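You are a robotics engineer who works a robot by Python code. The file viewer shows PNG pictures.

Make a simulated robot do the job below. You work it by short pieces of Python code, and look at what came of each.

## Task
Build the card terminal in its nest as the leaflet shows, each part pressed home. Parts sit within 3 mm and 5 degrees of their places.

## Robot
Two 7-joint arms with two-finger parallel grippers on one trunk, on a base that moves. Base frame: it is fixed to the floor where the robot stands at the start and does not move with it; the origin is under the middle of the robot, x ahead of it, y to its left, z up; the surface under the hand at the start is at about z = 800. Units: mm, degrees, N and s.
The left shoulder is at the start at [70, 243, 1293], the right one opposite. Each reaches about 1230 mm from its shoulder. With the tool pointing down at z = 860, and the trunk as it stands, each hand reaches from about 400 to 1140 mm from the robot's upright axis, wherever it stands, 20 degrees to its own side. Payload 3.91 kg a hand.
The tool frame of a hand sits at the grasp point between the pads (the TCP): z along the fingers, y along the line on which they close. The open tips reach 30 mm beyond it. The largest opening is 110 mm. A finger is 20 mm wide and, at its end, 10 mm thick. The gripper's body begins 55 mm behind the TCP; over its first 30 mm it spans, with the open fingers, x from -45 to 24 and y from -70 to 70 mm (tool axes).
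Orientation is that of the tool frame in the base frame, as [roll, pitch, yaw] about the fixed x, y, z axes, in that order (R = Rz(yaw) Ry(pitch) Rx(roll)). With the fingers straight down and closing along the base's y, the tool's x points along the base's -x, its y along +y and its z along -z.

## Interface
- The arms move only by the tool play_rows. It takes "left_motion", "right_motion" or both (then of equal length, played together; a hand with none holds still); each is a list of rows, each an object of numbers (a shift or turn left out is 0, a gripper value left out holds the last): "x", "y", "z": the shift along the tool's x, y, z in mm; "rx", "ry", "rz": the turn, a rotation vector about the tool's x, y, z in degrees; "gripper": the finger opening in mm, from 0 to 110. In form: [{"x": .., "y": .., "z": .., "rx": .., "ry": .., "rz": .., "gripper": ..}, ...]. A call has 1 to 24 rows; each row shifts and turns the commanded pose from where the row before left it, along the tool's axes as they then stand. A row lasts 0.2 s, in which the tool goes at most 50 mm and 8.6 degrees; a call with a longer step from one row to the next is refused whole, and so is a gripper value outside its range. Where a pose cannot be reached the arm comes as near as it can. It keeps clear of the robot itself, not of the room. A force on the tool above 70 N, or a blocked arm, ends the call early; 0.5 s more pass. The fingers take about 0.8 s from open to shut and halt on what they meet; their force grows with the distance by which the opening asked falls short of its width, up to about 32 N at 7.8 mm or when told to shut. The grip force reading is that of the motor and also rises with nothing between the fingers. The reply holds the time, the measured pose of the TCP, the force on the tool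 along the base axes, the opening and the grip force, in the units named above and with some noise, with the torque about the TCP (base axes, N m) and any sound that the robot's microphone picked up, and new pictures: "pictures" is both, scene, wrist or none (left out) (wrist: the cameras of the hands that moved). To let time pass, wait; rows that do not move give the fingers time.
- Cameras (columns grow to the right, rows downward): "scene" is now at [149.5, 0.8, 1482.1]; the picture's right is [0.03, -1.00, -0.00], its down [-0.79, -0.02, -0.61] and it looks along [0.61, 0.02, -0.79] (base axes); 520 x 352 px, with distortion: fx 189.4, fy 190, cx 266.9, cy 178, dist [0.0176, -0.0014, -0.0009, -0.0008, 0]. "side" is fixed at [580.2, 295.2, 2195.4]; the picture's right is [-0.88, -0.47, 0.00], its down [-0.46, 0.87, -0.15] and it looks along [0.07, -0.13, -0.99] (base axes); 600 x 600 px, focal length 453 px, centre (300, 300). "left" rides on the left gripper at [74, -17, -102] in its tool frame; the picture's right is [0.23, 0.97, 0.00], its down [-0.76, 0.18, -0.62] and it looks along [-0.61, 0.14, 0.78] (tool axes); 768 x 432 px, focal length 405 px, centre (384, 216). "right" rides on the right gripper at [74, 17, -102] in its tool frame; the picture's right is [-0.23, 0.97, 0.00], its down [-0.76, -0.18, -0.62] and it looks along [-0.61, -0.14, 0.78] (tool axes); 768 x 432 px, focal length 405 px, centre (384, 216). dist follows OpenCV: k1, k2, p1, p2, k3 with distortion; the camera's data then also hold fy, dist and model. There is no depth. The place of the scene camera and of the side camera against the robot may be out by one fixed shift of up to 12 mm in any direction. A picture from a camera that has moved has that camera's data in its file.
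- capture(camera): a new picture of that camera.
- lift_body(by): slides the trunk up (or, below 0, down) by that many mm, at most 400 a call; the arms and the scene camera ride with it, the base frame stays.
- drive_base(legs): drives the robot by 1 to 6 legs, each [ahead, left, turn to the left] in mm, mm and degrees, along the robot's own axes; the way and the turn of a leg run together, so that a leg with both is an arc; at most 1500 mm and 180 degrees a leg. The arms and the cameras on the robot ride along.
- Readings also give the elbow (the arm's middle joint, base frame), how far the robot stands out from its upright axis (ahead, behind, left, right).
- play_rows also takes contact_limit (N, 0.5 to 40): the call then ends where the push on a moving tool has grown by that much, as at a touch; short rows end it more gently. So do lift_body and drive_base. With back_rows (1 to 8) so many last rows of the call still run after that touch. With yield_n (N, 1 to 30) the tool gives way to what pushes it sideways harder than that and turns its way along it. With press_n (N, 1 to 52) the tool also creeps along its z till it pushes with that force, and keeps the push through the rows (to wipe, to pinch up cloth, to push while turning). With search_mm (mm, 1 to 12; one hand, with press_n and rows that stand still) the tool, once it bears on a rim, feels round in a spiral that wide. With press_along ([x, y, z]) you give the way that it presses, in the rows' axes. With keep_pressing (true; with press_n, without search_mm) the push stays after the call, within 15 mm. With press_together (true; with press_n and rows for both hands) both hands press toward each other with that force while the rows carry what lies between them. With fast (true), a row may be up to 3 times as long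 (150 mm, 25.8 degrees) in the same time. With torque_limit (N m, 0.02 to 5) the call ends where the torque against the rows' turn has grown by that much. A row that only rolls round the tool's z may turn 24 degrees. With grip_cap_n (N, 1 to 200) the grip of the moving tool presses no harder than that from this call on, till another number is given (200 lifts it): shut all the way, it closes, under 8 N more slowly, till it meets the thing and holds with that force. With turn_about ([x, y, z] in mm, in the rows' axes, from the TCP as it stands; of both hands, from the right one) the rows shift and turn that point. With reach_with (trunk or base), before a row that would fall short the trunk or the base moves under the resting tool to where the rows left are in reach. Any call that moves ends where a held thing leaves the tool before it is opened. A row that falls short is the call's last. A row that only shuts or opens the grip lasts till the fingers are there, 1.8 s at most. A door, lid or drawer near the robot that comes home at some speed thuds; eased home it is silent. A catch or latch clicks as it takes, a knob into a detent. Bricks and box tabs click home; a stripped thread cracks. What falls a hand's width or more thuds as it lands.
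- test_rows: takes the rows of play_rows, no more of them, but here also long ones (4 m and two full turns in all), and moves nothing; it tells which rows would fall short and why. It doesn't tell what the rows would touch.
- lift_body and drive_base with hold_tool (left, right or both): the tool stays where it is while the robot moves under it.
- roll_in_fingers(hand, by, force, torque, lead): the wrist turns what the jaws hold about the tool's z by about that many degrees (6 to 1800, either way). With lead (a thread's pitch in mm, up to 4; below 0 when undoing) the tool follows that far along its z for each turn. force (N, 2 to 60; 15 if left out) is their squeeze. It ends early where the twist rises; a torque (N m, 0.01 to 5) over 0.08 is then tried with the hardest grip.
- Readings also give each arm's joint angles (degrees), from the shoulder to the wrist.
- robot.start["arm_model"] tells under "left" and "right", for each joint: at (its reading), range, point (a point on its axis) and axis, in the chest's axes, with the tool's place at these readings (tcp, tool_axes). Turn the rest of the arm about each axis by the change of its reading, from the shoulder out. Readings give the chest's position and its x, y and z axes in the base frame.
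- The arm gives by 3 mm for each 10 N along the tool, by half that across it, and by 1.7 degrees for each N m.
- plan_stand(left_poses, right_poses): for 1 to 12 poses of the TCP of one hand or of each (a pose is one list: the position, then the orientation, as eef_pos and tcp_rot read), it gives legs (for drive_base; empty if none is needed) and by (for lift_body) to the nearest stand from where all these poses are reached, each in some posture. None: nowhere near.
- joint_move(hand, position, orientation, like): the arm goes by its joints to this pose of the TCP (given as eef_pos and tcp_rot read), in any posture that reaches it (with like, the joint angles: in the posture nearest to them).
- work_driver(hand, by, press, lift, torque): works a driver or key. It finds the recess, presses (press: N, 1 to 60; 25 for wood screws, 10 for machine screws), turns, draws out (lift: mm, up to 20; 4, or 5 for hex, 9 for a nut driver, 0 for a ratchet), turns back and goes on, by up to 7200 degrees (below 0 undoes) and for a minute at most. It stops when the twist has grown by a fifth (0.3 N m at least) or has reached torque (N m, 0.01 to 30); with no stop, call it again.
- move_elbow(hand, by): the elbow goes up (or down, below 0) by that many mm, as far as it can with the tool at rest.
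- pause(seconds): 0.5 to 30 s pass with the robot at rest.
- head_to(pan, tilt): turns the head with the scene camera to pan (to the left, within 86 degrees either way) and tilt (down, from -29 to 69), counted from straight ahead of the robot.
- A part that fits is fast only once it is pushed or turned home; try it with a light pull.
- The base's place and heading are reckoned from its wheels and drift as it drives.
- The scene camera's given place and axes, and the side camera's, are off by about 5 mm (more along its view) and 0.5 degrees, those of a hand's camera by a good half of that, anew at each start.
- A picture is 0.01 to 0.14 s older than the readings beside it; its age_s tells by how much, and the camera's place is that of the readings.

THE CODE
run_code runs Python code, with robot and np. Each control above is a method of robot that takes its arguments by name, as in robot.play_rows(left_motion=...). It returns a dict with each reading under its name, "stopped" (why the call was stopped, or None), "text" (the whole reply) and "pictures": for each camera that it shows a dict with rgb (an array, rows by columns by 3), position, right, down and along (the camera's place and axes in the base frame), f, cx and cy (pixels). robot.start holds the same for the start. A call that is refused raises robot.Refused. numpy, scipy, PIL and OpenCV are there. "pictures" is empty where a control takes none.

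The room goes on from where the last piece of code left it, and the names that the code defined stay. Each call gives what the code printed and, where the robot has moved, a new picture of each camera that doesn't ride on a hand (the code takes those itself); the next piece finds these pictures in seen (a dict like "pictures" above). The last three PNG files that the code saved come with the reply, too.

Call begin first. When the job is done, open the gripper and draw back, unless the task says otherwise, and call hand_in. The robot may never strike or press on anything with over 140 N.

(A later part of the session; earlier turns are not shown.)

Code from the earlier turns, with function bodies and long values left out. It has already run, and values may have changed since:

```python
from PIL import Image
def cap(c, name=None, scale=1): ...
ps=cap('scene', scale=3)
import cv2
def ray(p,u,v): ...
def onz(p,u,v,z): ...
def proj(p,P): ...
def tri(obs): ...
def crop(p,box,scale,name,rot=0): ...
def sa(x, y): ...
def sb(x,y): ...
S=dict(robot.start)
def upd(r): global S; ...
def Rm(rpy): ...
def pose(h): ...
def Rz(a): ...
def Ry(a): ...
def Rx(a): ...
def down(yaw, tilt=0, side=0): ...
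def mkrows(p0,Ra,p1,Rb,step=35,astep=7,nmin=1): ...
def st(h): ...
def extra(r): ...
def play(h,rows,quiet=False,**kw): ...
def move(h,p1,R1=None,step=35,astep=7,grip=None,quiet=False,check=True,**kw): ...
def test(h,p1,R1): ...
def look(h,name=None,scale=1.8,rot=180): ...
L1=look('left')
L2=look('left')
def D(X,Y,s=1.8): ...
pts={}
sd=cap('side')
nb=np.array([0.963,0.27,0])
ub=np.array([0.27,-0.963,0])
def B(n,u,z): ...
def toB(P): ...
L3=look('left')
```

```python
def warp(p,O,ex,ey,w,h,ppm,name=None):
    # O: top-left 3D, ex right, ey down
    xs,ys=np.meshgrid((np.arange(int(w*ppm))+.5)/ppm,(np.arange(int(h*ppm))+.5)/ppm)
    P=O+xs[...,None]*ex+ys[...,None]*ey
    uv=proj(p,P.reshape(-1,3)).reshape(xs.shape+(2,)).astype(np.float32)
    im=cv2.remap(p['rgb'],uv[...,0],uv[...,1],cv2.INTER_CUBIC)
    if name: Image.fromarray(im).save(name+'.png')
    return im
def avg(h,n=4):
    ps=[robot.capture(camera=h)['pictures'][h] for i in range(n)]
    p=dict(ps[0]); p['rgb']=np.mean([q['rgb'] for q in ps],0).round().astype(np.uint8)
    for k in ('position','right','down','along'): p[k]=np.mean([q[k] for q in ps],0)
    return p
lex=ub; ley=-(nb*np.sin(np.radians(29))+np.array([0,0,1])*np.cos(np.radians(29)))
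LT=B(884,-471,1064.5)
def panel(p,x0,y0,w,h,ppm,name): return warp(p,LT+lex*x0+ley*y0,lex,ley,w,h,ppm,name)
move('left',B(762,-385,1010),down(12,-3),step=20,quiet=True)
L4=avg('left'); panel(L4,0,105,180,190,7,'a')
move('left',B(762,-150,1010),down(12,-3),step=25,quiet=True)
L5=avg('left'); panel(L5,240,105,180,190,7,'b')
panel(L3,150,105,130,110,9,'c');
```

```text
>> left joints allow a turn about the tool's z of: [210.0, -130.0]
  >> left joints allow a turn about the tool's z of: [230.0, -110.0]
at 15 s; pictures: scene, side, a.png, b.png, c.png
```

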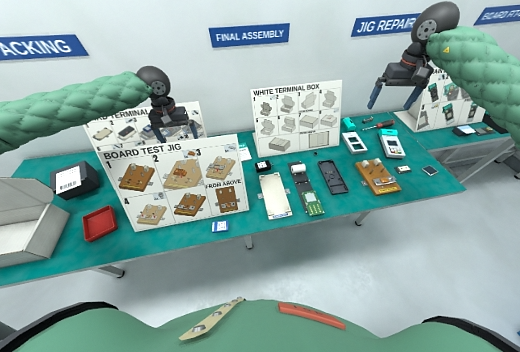

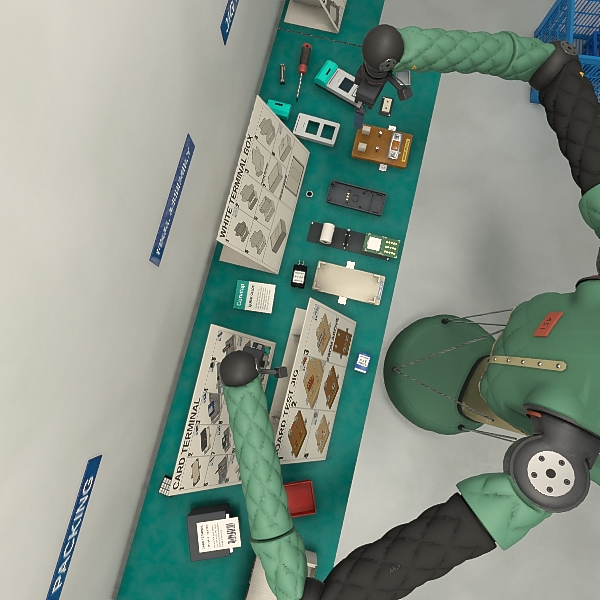

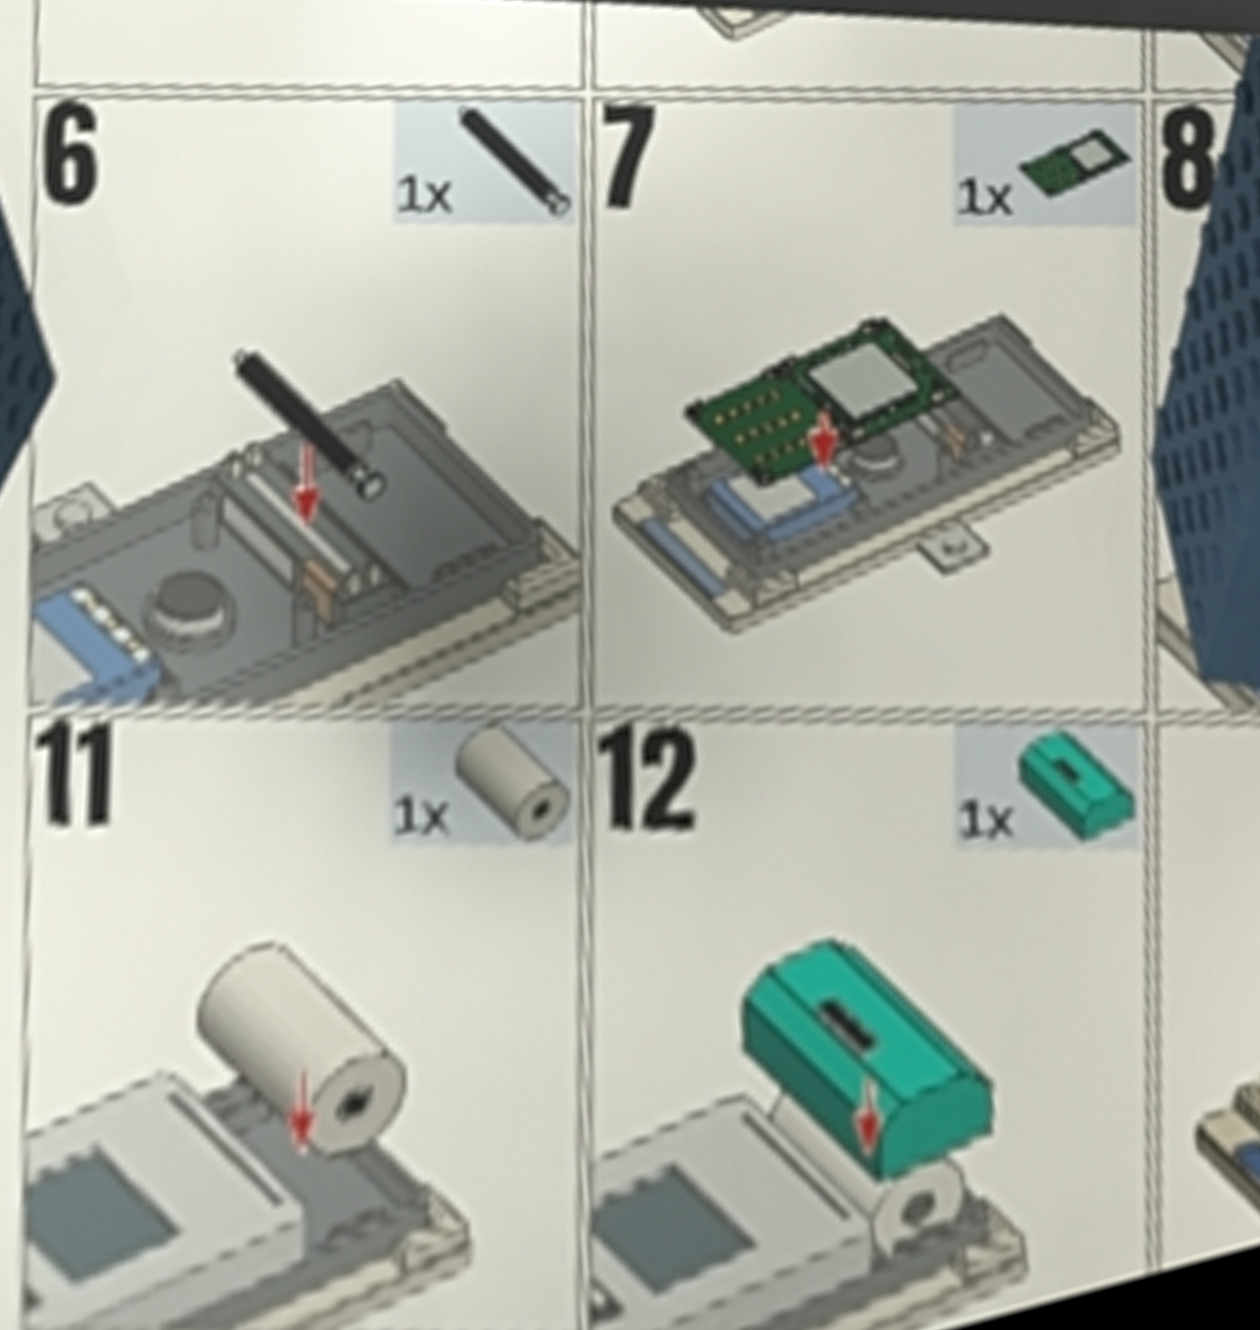

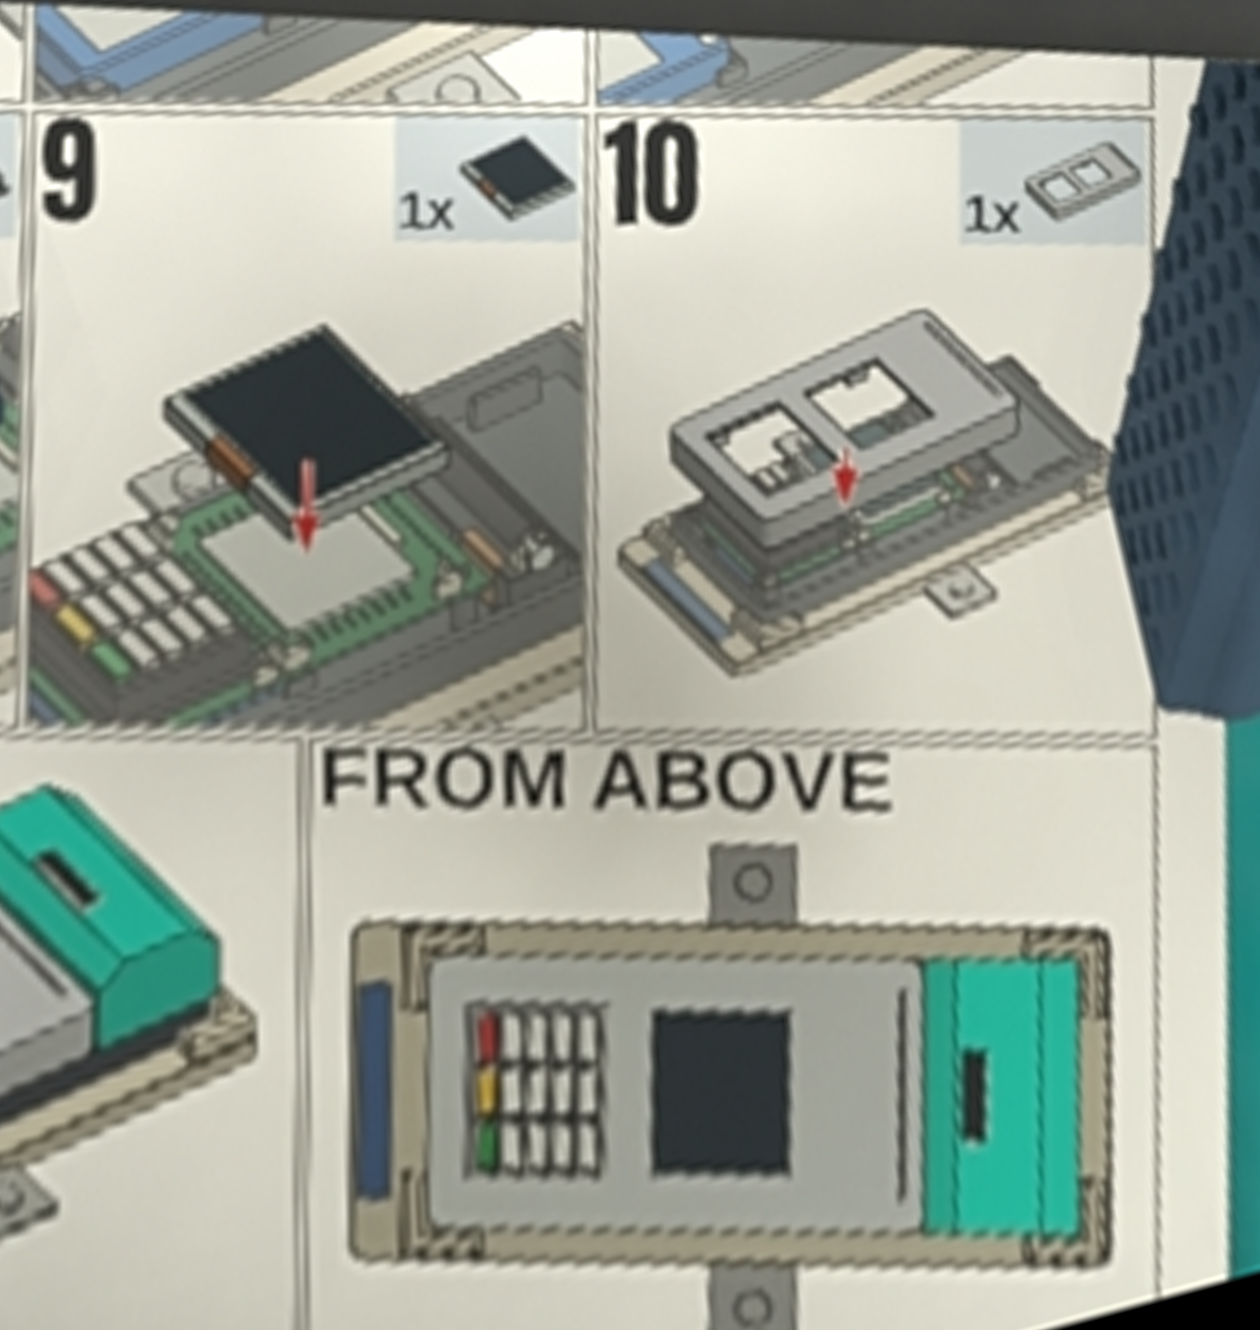

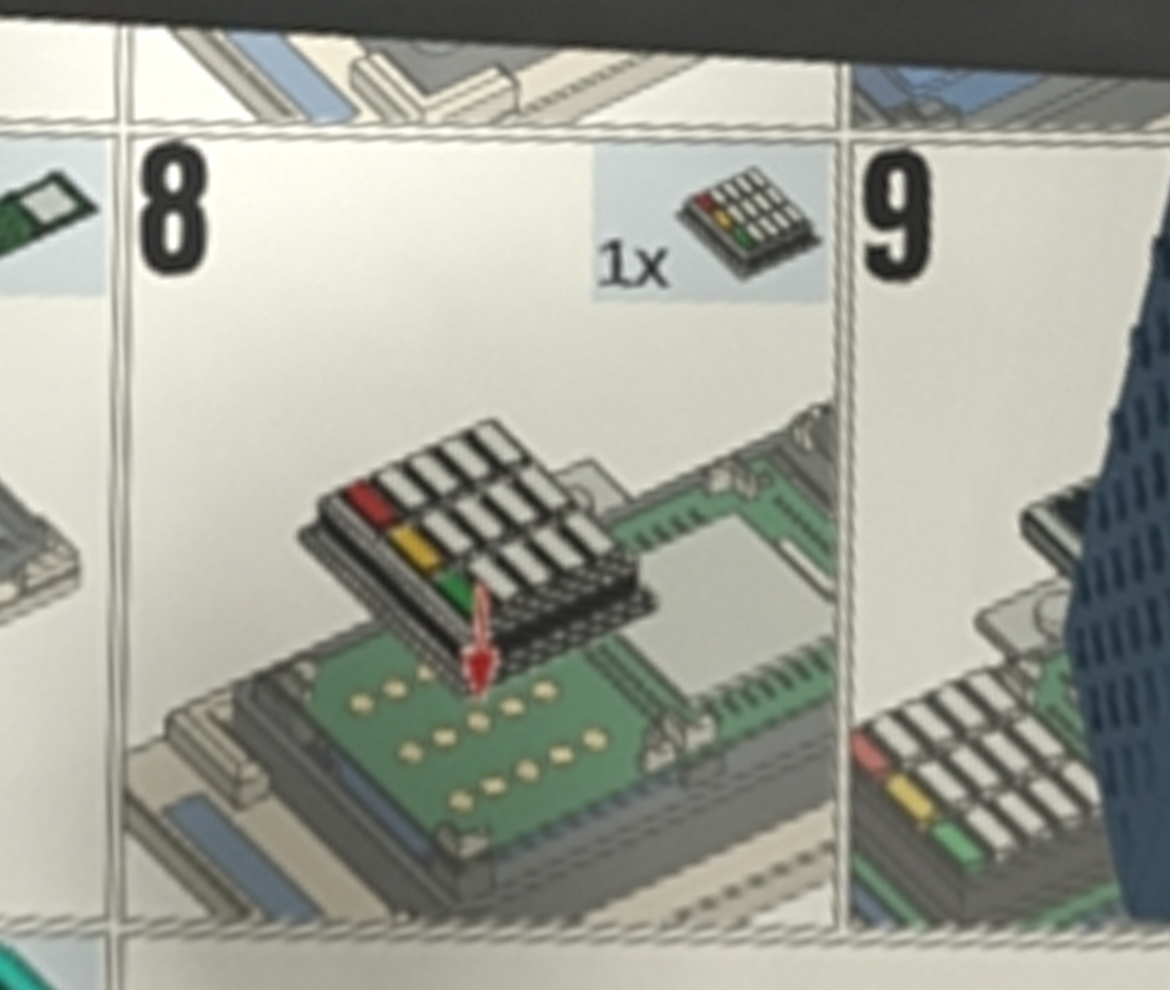

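```python
move('left',B(775,-150,1062),down(12,3),step=25,quiet=True)
move('left',B(808,-140,1058),down(12,3),step=20,quiet=True)
L6=avg('left'); panel(L6,240,25,175,105,8,'a')
move('left',B(808,-280,1058),down(12,3),step=25,quiet=True)
L7=avg('left'); panel(L7,150,25,175,105,8,'b')
move('left',B(808,-385,1058),down(12,3),step=25,quiet=True)
L8=avg('left'); panel(L8,0,25,175,105,8,'c')
move('left',B(790,-385,1180),down(12,0))
```

```text
>> left joints allow a turn about the tool's z of: [230.0, -110.0]
  >> left joints allow a turn about the tool's z of: [230.0, -110.0]
  >> left joints allow a turn about the tool's z of: [220.0, -120.0]
  >> left joints allow a turn about the tool's z of: [210.0, -130.0]
  >> left joints allow a turn about the tool's z of: [210.0, -130.0]
left t 22.3 pos [656.6, 584.9, 1182.8] rot [-179.9, -0.2, -167.9] F [-0.4, -0.5, 0.3] M [-0.01, 0.02, -0.01] w 110.0 gf 0.0 stop None
at 22 s; pictures: scene, side, a.png, b.png, c.png
```

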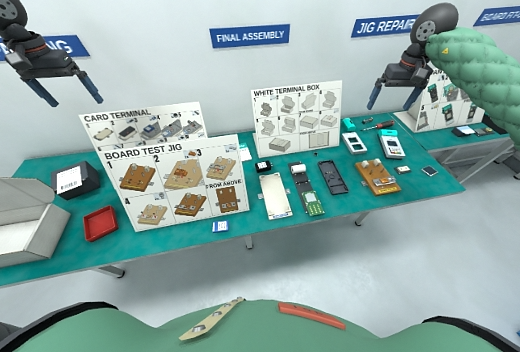

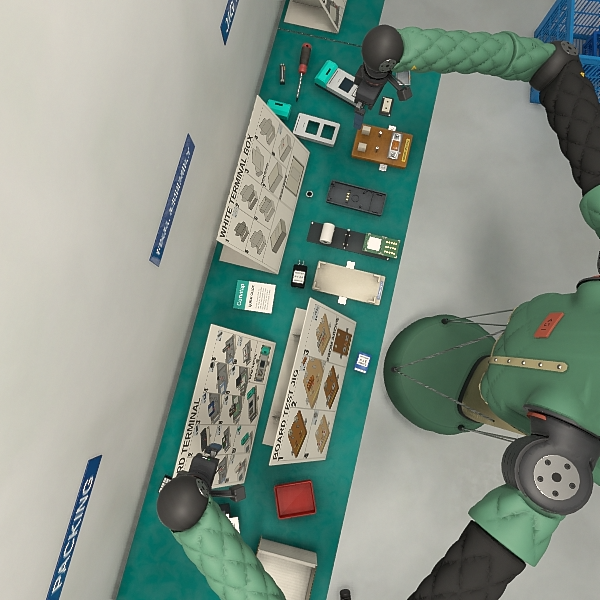

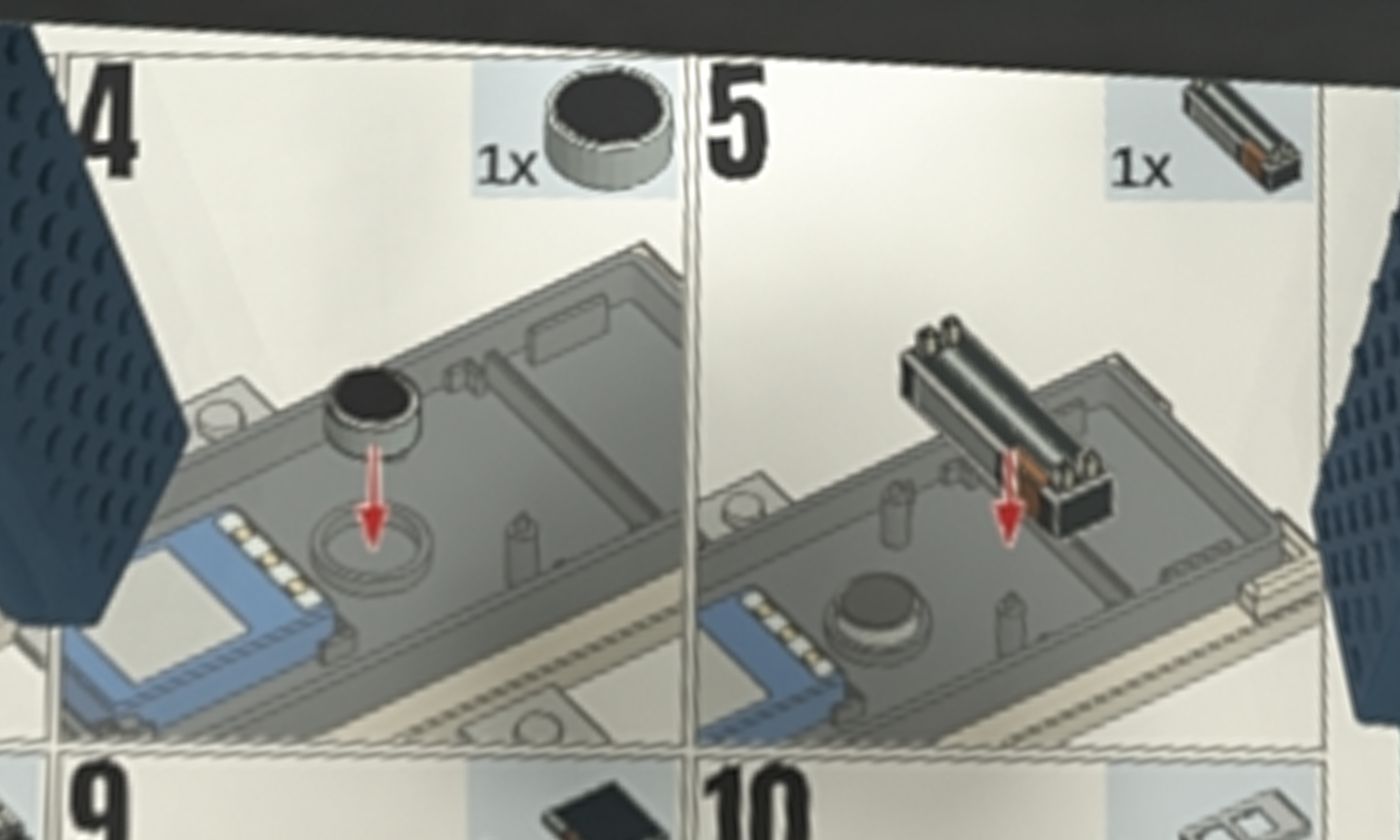

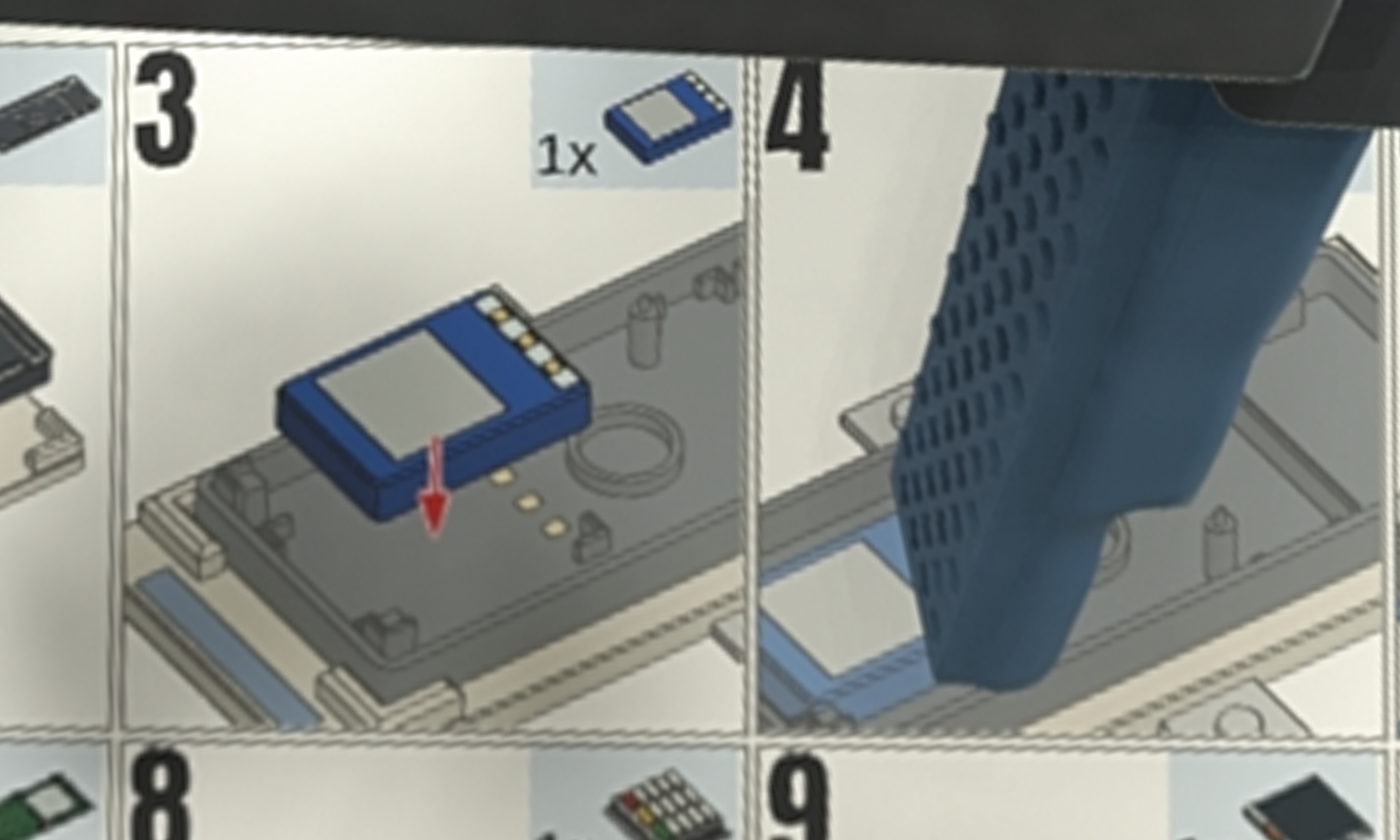

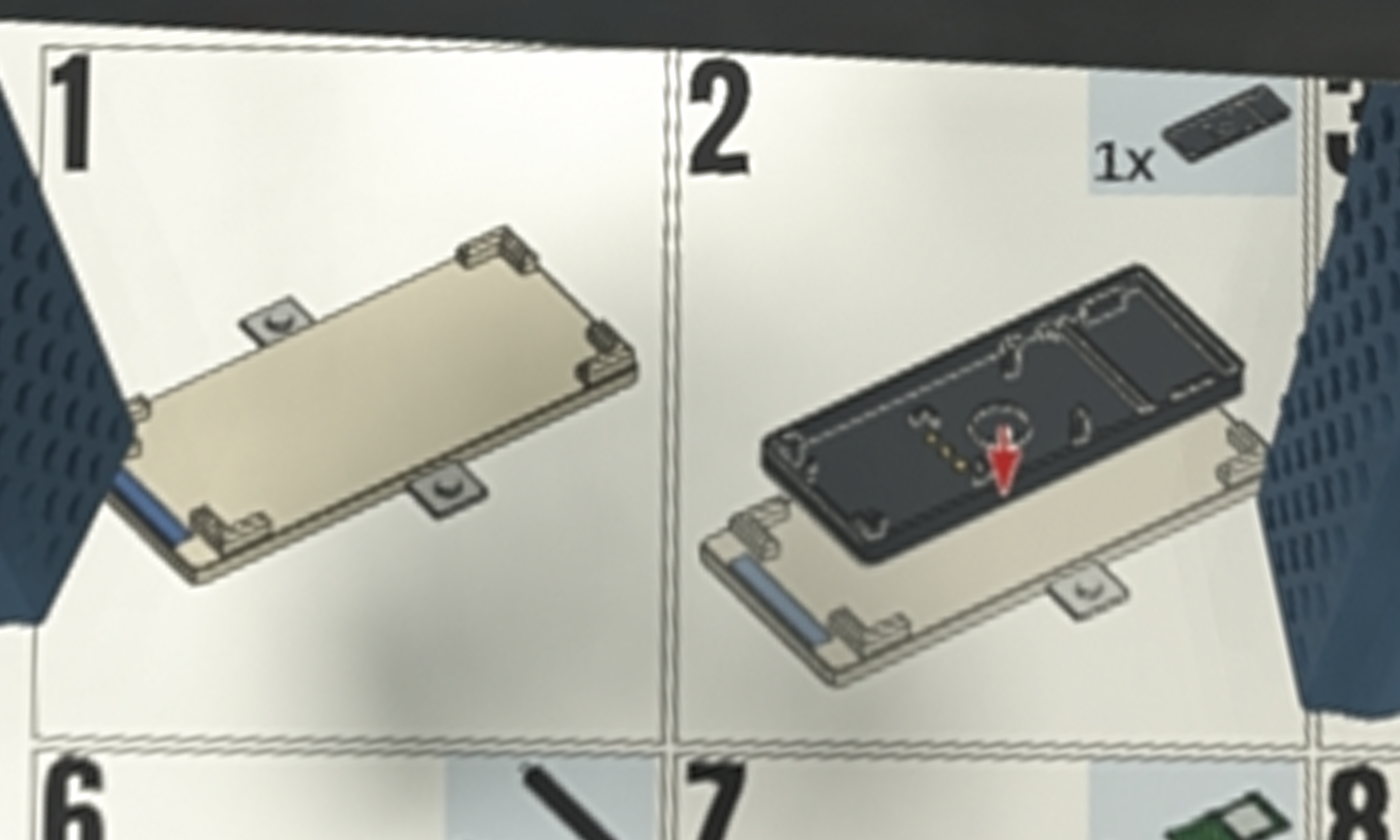

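```python
def extra(r):
    keys=('time:','left_','right_','trunk travel','robot x','stands out','chest ','head pan','left joints allow','right joints allow')
    t=[l for l in r['text'].split('\n') if l.strip() and not l.startswith(keys)]
    if t: print('  >>',' | '.join(t))
move('left',B(860,-580,1170),down(12,-10))
K1=look('left')
print(S['left_elbow'])
```

```text
left t 24.0 pos [668.5, 790.8, 1168.1] rot [179.8, -9.9, -167.9] F [0.4, 0.7, -0.3] M [-0.01, -0.01, -0.01] w 110.0 gf 0.0 stop None
[196.6, 766.4, 1278.0]
at 24 s; pictures: scene, side, left.png
```

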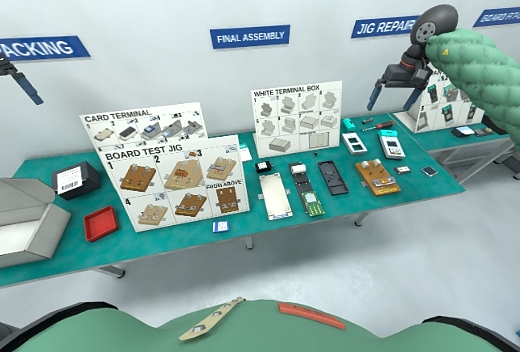

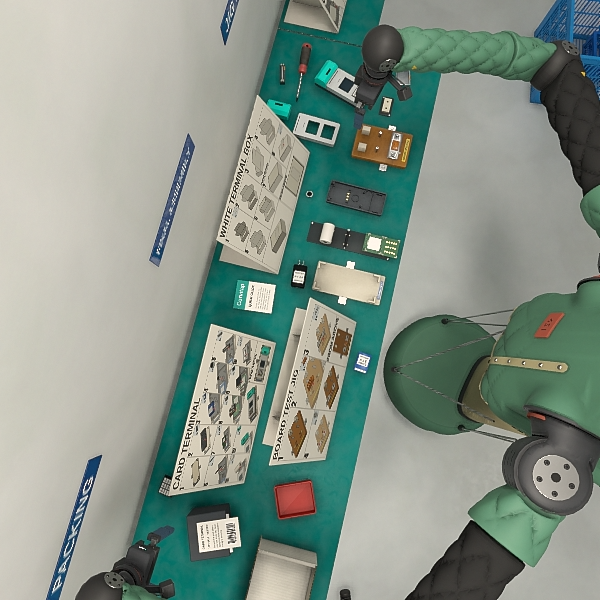

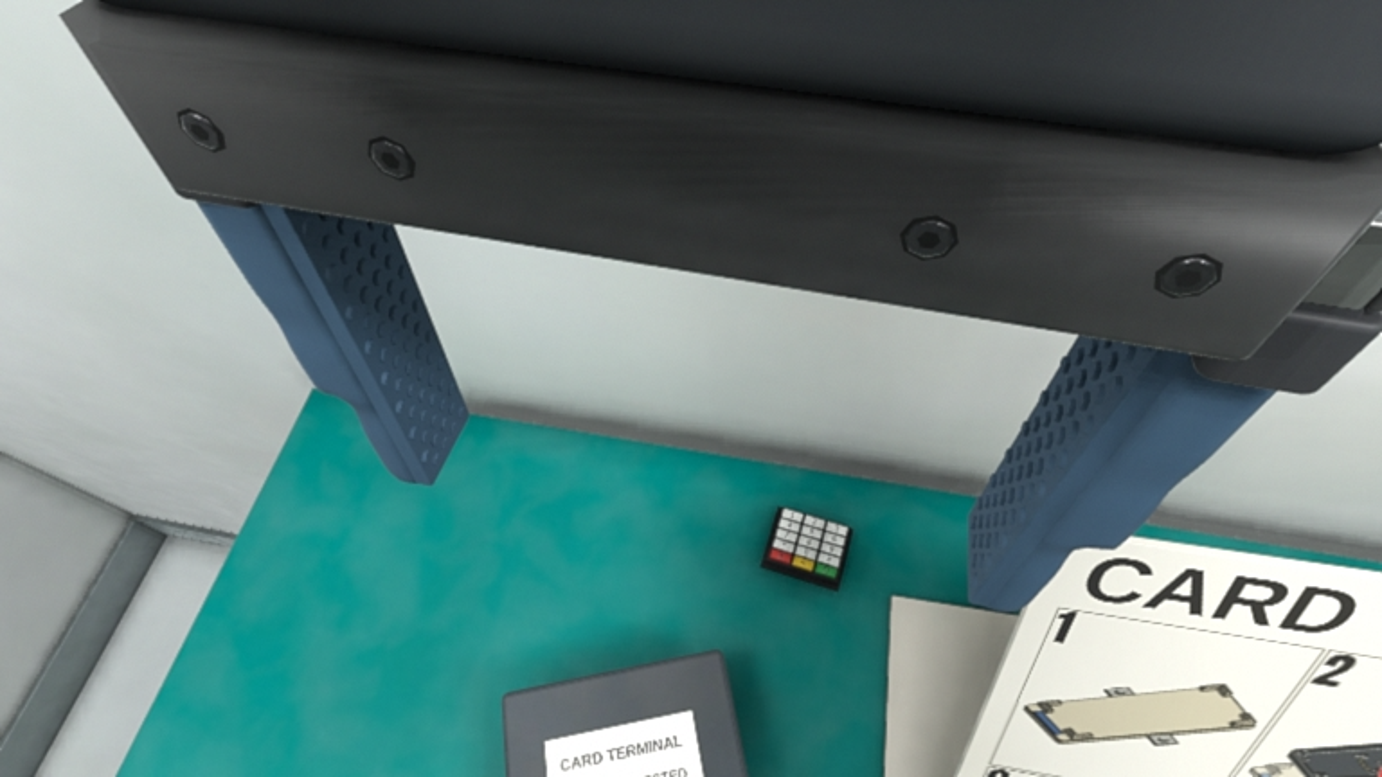

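```python
move('left',B(700,-500,1200),down(12,0))
test('right',B(600,330,1080),down(25,-15))
move('right',B(600,400,1120),down(25,-15))
move('right',B(600,330,1060),down(25,-15))
A1=look('right')
print(S['right_elbow'],S['right_joint angles'])
```

```text
left t 25.7 pos [541.9, 670.6, 1201.1] rot [-179.8, 0.1, -168.0] F [0.9, 0.3, -0.4] M [0.03, 0.0, 0.04] w 110.0 gf 0.0 stop None
every row is in reach
right t 27.9 pos [687.9, -221.5, 1119.7] rot [-179.6, -15.3, -154.9] F [0.0, -0.6, 0.0] M [0.02, 0.02, -0.01] w 109.9 gf 0.0 stop None
right t 29.0 pos [665.9, -159.2, 1059.3] rot [179.9, -14.7, -155.2] F [-0.4, -0.3, -0.7] M [0.01, 0.04, 0.0] w 109.9 gf 0.1 stop None
[480.3, -591.4, 1253.5] [85.0, 44.2, -88.4, 112.7, -84.1, 99.9, -135.5]
at 29 s; pictures: scene, side, right.png
```

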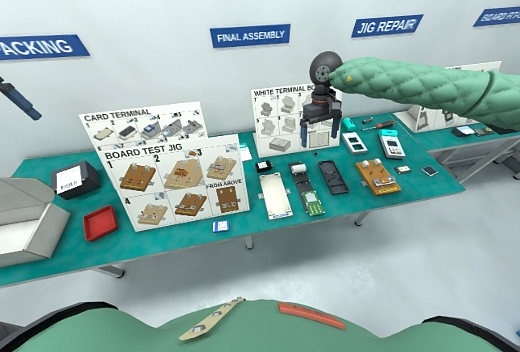

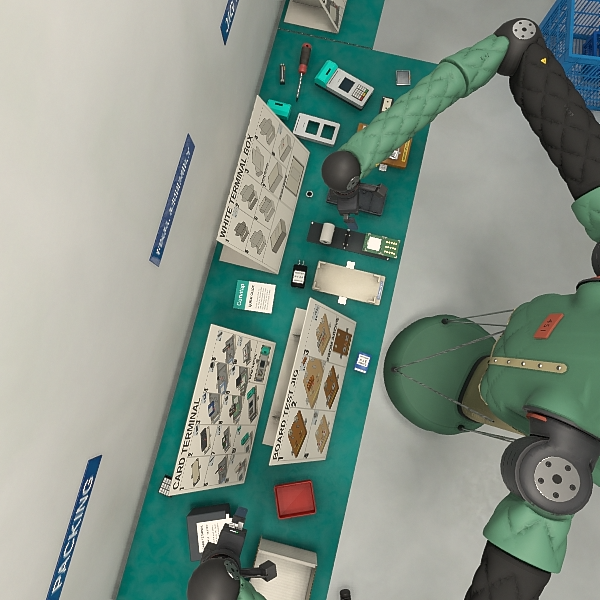

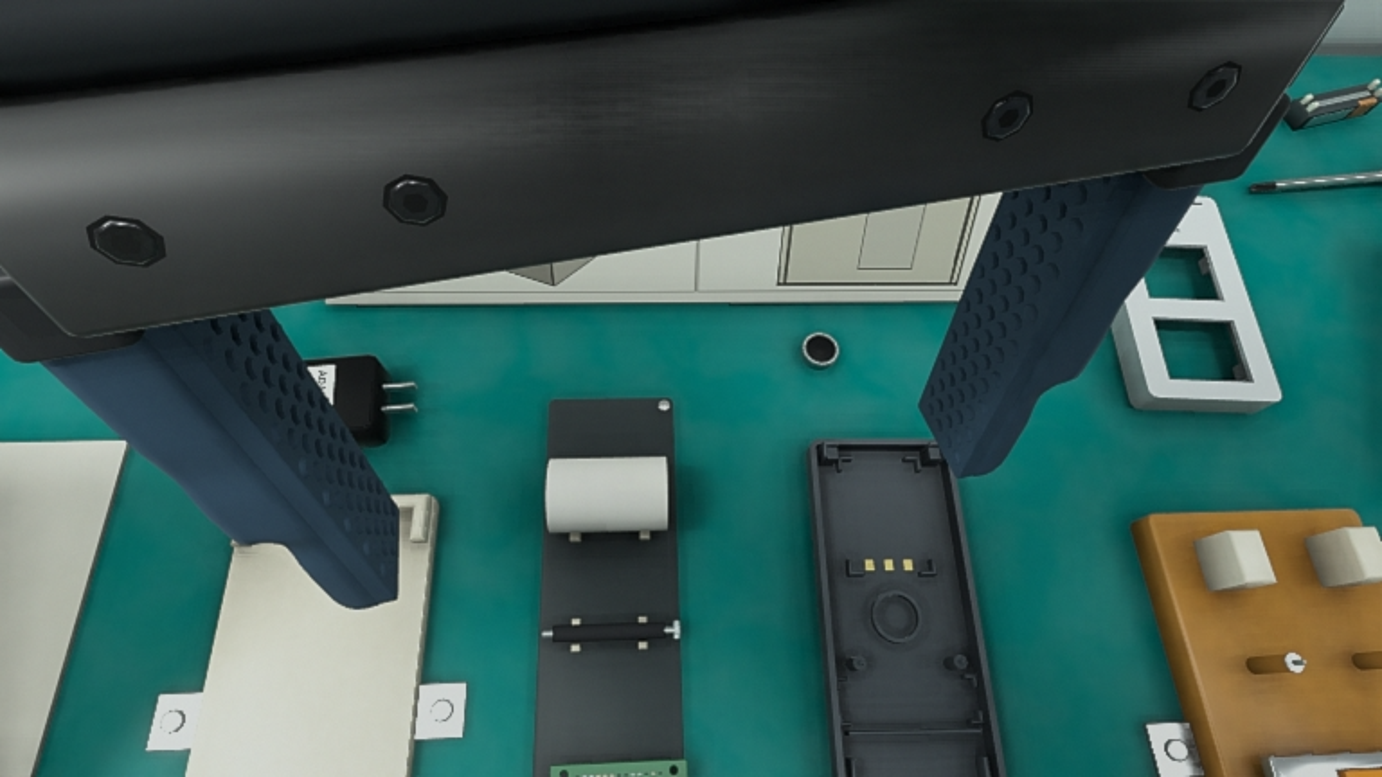

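```python
sd=cap('side'); sc=cap('scene',scale=3)
print('sign BR',toB(tri([(ps,865/3,128/3),(sd,196,148)])[0]), 'sign BL',toB(tri([(ps,636/3,146/3),(sd,159,267)])[0]))
for n,xy,z in [('kp TL',(781,507),812),('kp TR',(853,523),812),('kp BL',(761,568),802),('kp BR',(838,590),802),('edge1',(470,413),800),('edge2',(970,496),800),('plate',(891,597),803),('lab',(722,652),870),('leafTL',(1076,549),1064)]:
    print(n,toB(onz(K1,*D(*xy),z)))
print(toB(onz(sd,165,485,812)))
for n,(u,v) in dict(nest=(349,282),board=(383,246),shell=(357,198),top=(316,129),batt=(362,362),printer=(283,74),cover=(279,110),disp=(403,77),spk=(310,194),roll=(327,233),roller=(348,239)).items():
    print(n,toB(onz(sd,u,v,810)))
print(S['text'])
```

```text
sign BR [ 982.72  328.24 1202.12] sign BL [ 995.48   32.29 1202.84]
kp TL [ 972.87 -551.71  812.  ]
kp TR [ 968.84 -503.71  812.  ]
kp BL [ 932.68 -560.03  802.  ]
kp BR [ 925.99 -509.35  802.  ]
edge1 [1016.49 -788.82  800.  ]
edge2 [1004.22 -424.55  800.  ]
plate [ 926.43 -475.91  803.  ]
lab [ 865.87 -576.17  870.  ]
leafTL [ 880.59 -471.65 1064.  ]
[ 950.49 -539.07  812.  ]
nest [546.07 163.9  810.  ]
board [464.26 299.68 810.  ]
shell [574.96 437.37 810.  ]
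top [752.24 640.93 810.  ]
batt [459.03 -69.35 810.  ]
printer [900.89 810.19 810.  ]
cover [885.44 680.68 810.  ]
disp [507.2  884.75 810.  ]
spk [724.65 418.49 810.  ]
roll [645.07 303.59 810.  ]
roller [576.36 298.53 810.  ]
time: 29.0
left_eef_pos: [542.5, 669.2, 1201.7]
left_tcp_rot: [-179.8, 0.0, -167.9]
left_ft_force: [-0.1, -0.4, -1.2]
left_moment: [-0.02, 0.02, 0.0]
left_grip_width: 110.0
left_grip_force: 0.0
left_joint angles: [81.1, 95.6, -69.6, 113.0, 95.4, -99.8, 30.1]
left_elbow: [51.1, 782.9, 1305.3]
right_eef_pos: [665.9, -159.2, 1059.3]
right_tcp_rot: [179.9, -14.7, -155.2]
right_ft_force: [-0.4, -0.3, -0.7]
right_moment: [0.01, 0.04, 0.0]
right_grip_width: 109.9
right_grip_force: 0.1
right_joint angles: [85.0, 44.2, -88.4, 112.7, -84.1, 99.9, -135.5]
right_elbow: [480.3, -591.4, 1253.5]
right joints allow a turn about the tool's z of: [310.0, -30.0]
trunk travel left (down, up): [-734.0, 206.0]
robot x, y, heading: [0.8, 1.6, -0.1]
stands out: [770.0, 270.0, 864.0, 669.0]
chest position: [9.0, 3.9, 1288.7]
chest axes: [[1.0, -0.0004, -0.0074], [0.0003, 1.0, -0.0027], [0.0075, 0.0027, 1.0]]
head pan, tilt: [1.5, 52.0]
at 29 s; pictures: side.png, scene.png
```

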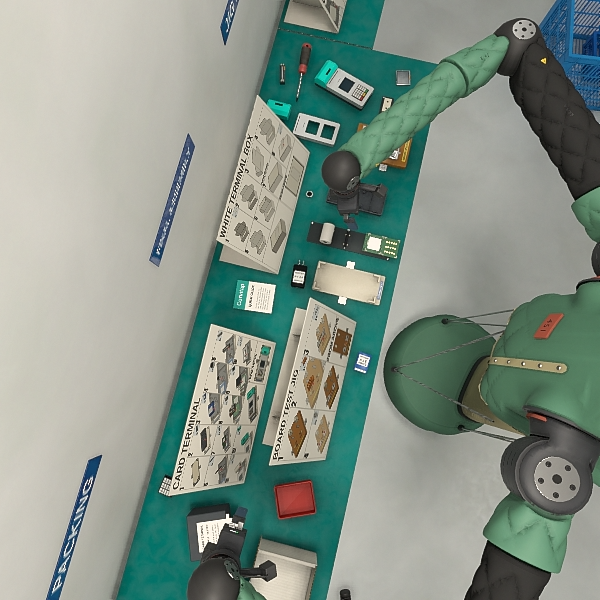

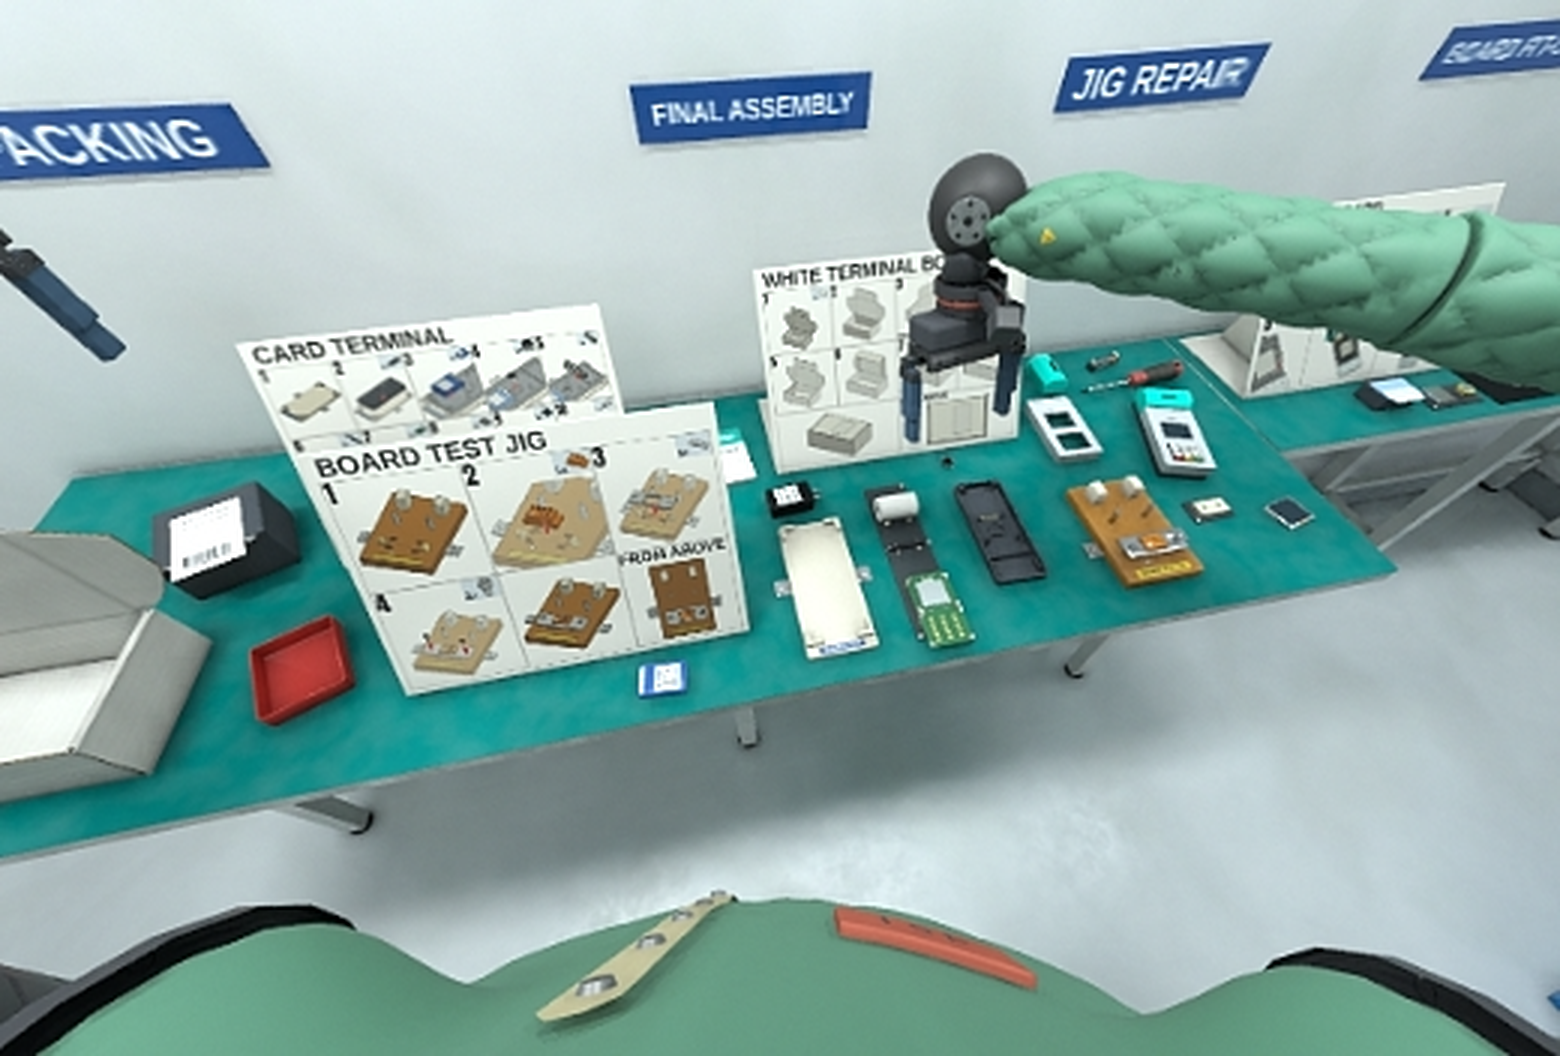

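```python
print('side wall',toB(onz(K1,*D(135,515),0)),toB(onz(K1,*D(0,740),0)))
move('right',B(560,380,1180),down(16,0))
r=upd(robot.drive_base(legs=[[0,0,15.7],[0,170,0]])); print(r['text'])
```

```text
side wall [ 1073.87 -1730.04     0.  ] [  681.48 -1749.18     0.  ]
right t 30.9 pos [641.9, -214.4, 1180.0] rot [179.8, -0.2, -163.7] F [0.6, 0.0, -0.6] M [-0.02, 0.01, 0.02] w 109.9 gf 0.0 stop None
time: 34.0
left_eef_pos: [296.7, 956.2, 1199.9]
left_tcp_rot: [-179.7, -0.1, -152.4]
left_ft_force: [0.6, -0.9, -0.1]
left_moment: [0.0, -0.03, -0.02]
left_grip_width: 110.0
left_grip_force: 0.1
left_joint angles: [81.5, 95.6, -70.1, 112.8, 95.3, -99.8, 29.9]
left_elbow: [-202.7, 935.3, 1307.0]
right_eef_pos: [628.3, 130.9, 1180.3]
right_tcp_rot: [179.9, 0.0, -148.3]
right_ft_force: [-0.2, -0.4, -0.1]
right_moment: [0.0, 0.01, 0.0]
right_grip_width: 109.9
right_grip_force: 0.0
right_joint angles: [90.8, 54.3, -80.8, 122.0, -84.5, 97.8, -128.2]
right_elbow: [526.6, -362.0, 1300.4]
trunk travel left (down, up): [-735.0, 205.0]
robot x, y, heading: [-45.2, 162.6, 15.3]
stands out: [699.0, 270.0, 864.0, 740.0]
chest position: [-38.8, 171.2, 1289.5]
chest axes: [[0.9641, 0.2655, -0.0068], [-0.2655, 0.9641, -0.0031], [0.0057, 0.0048, 1.0]]
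head pan, tilt: [1.5, 52.0]
at 34 s; pictures: scene, side
```

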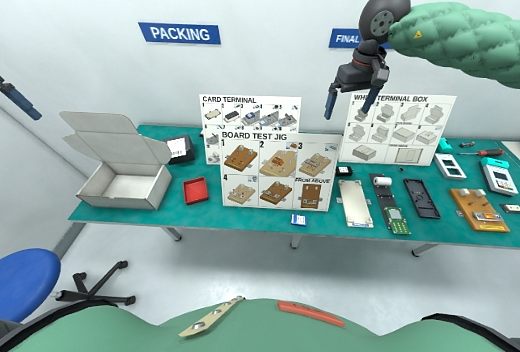

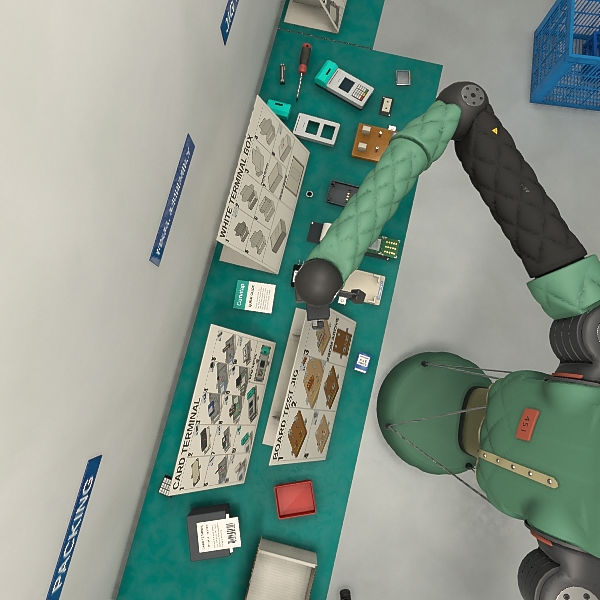

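```python
sc2=cap('scene'); sd2=cap('side')
crop(sc2,(40,80,260,240),6,'a'); crop(sc,(0,130,130,290),7,'b'); crop(sd2,(150,440,350,600),6,'c')
```

```text
at 34 s; pictures: a.png, b.png, c.png
```

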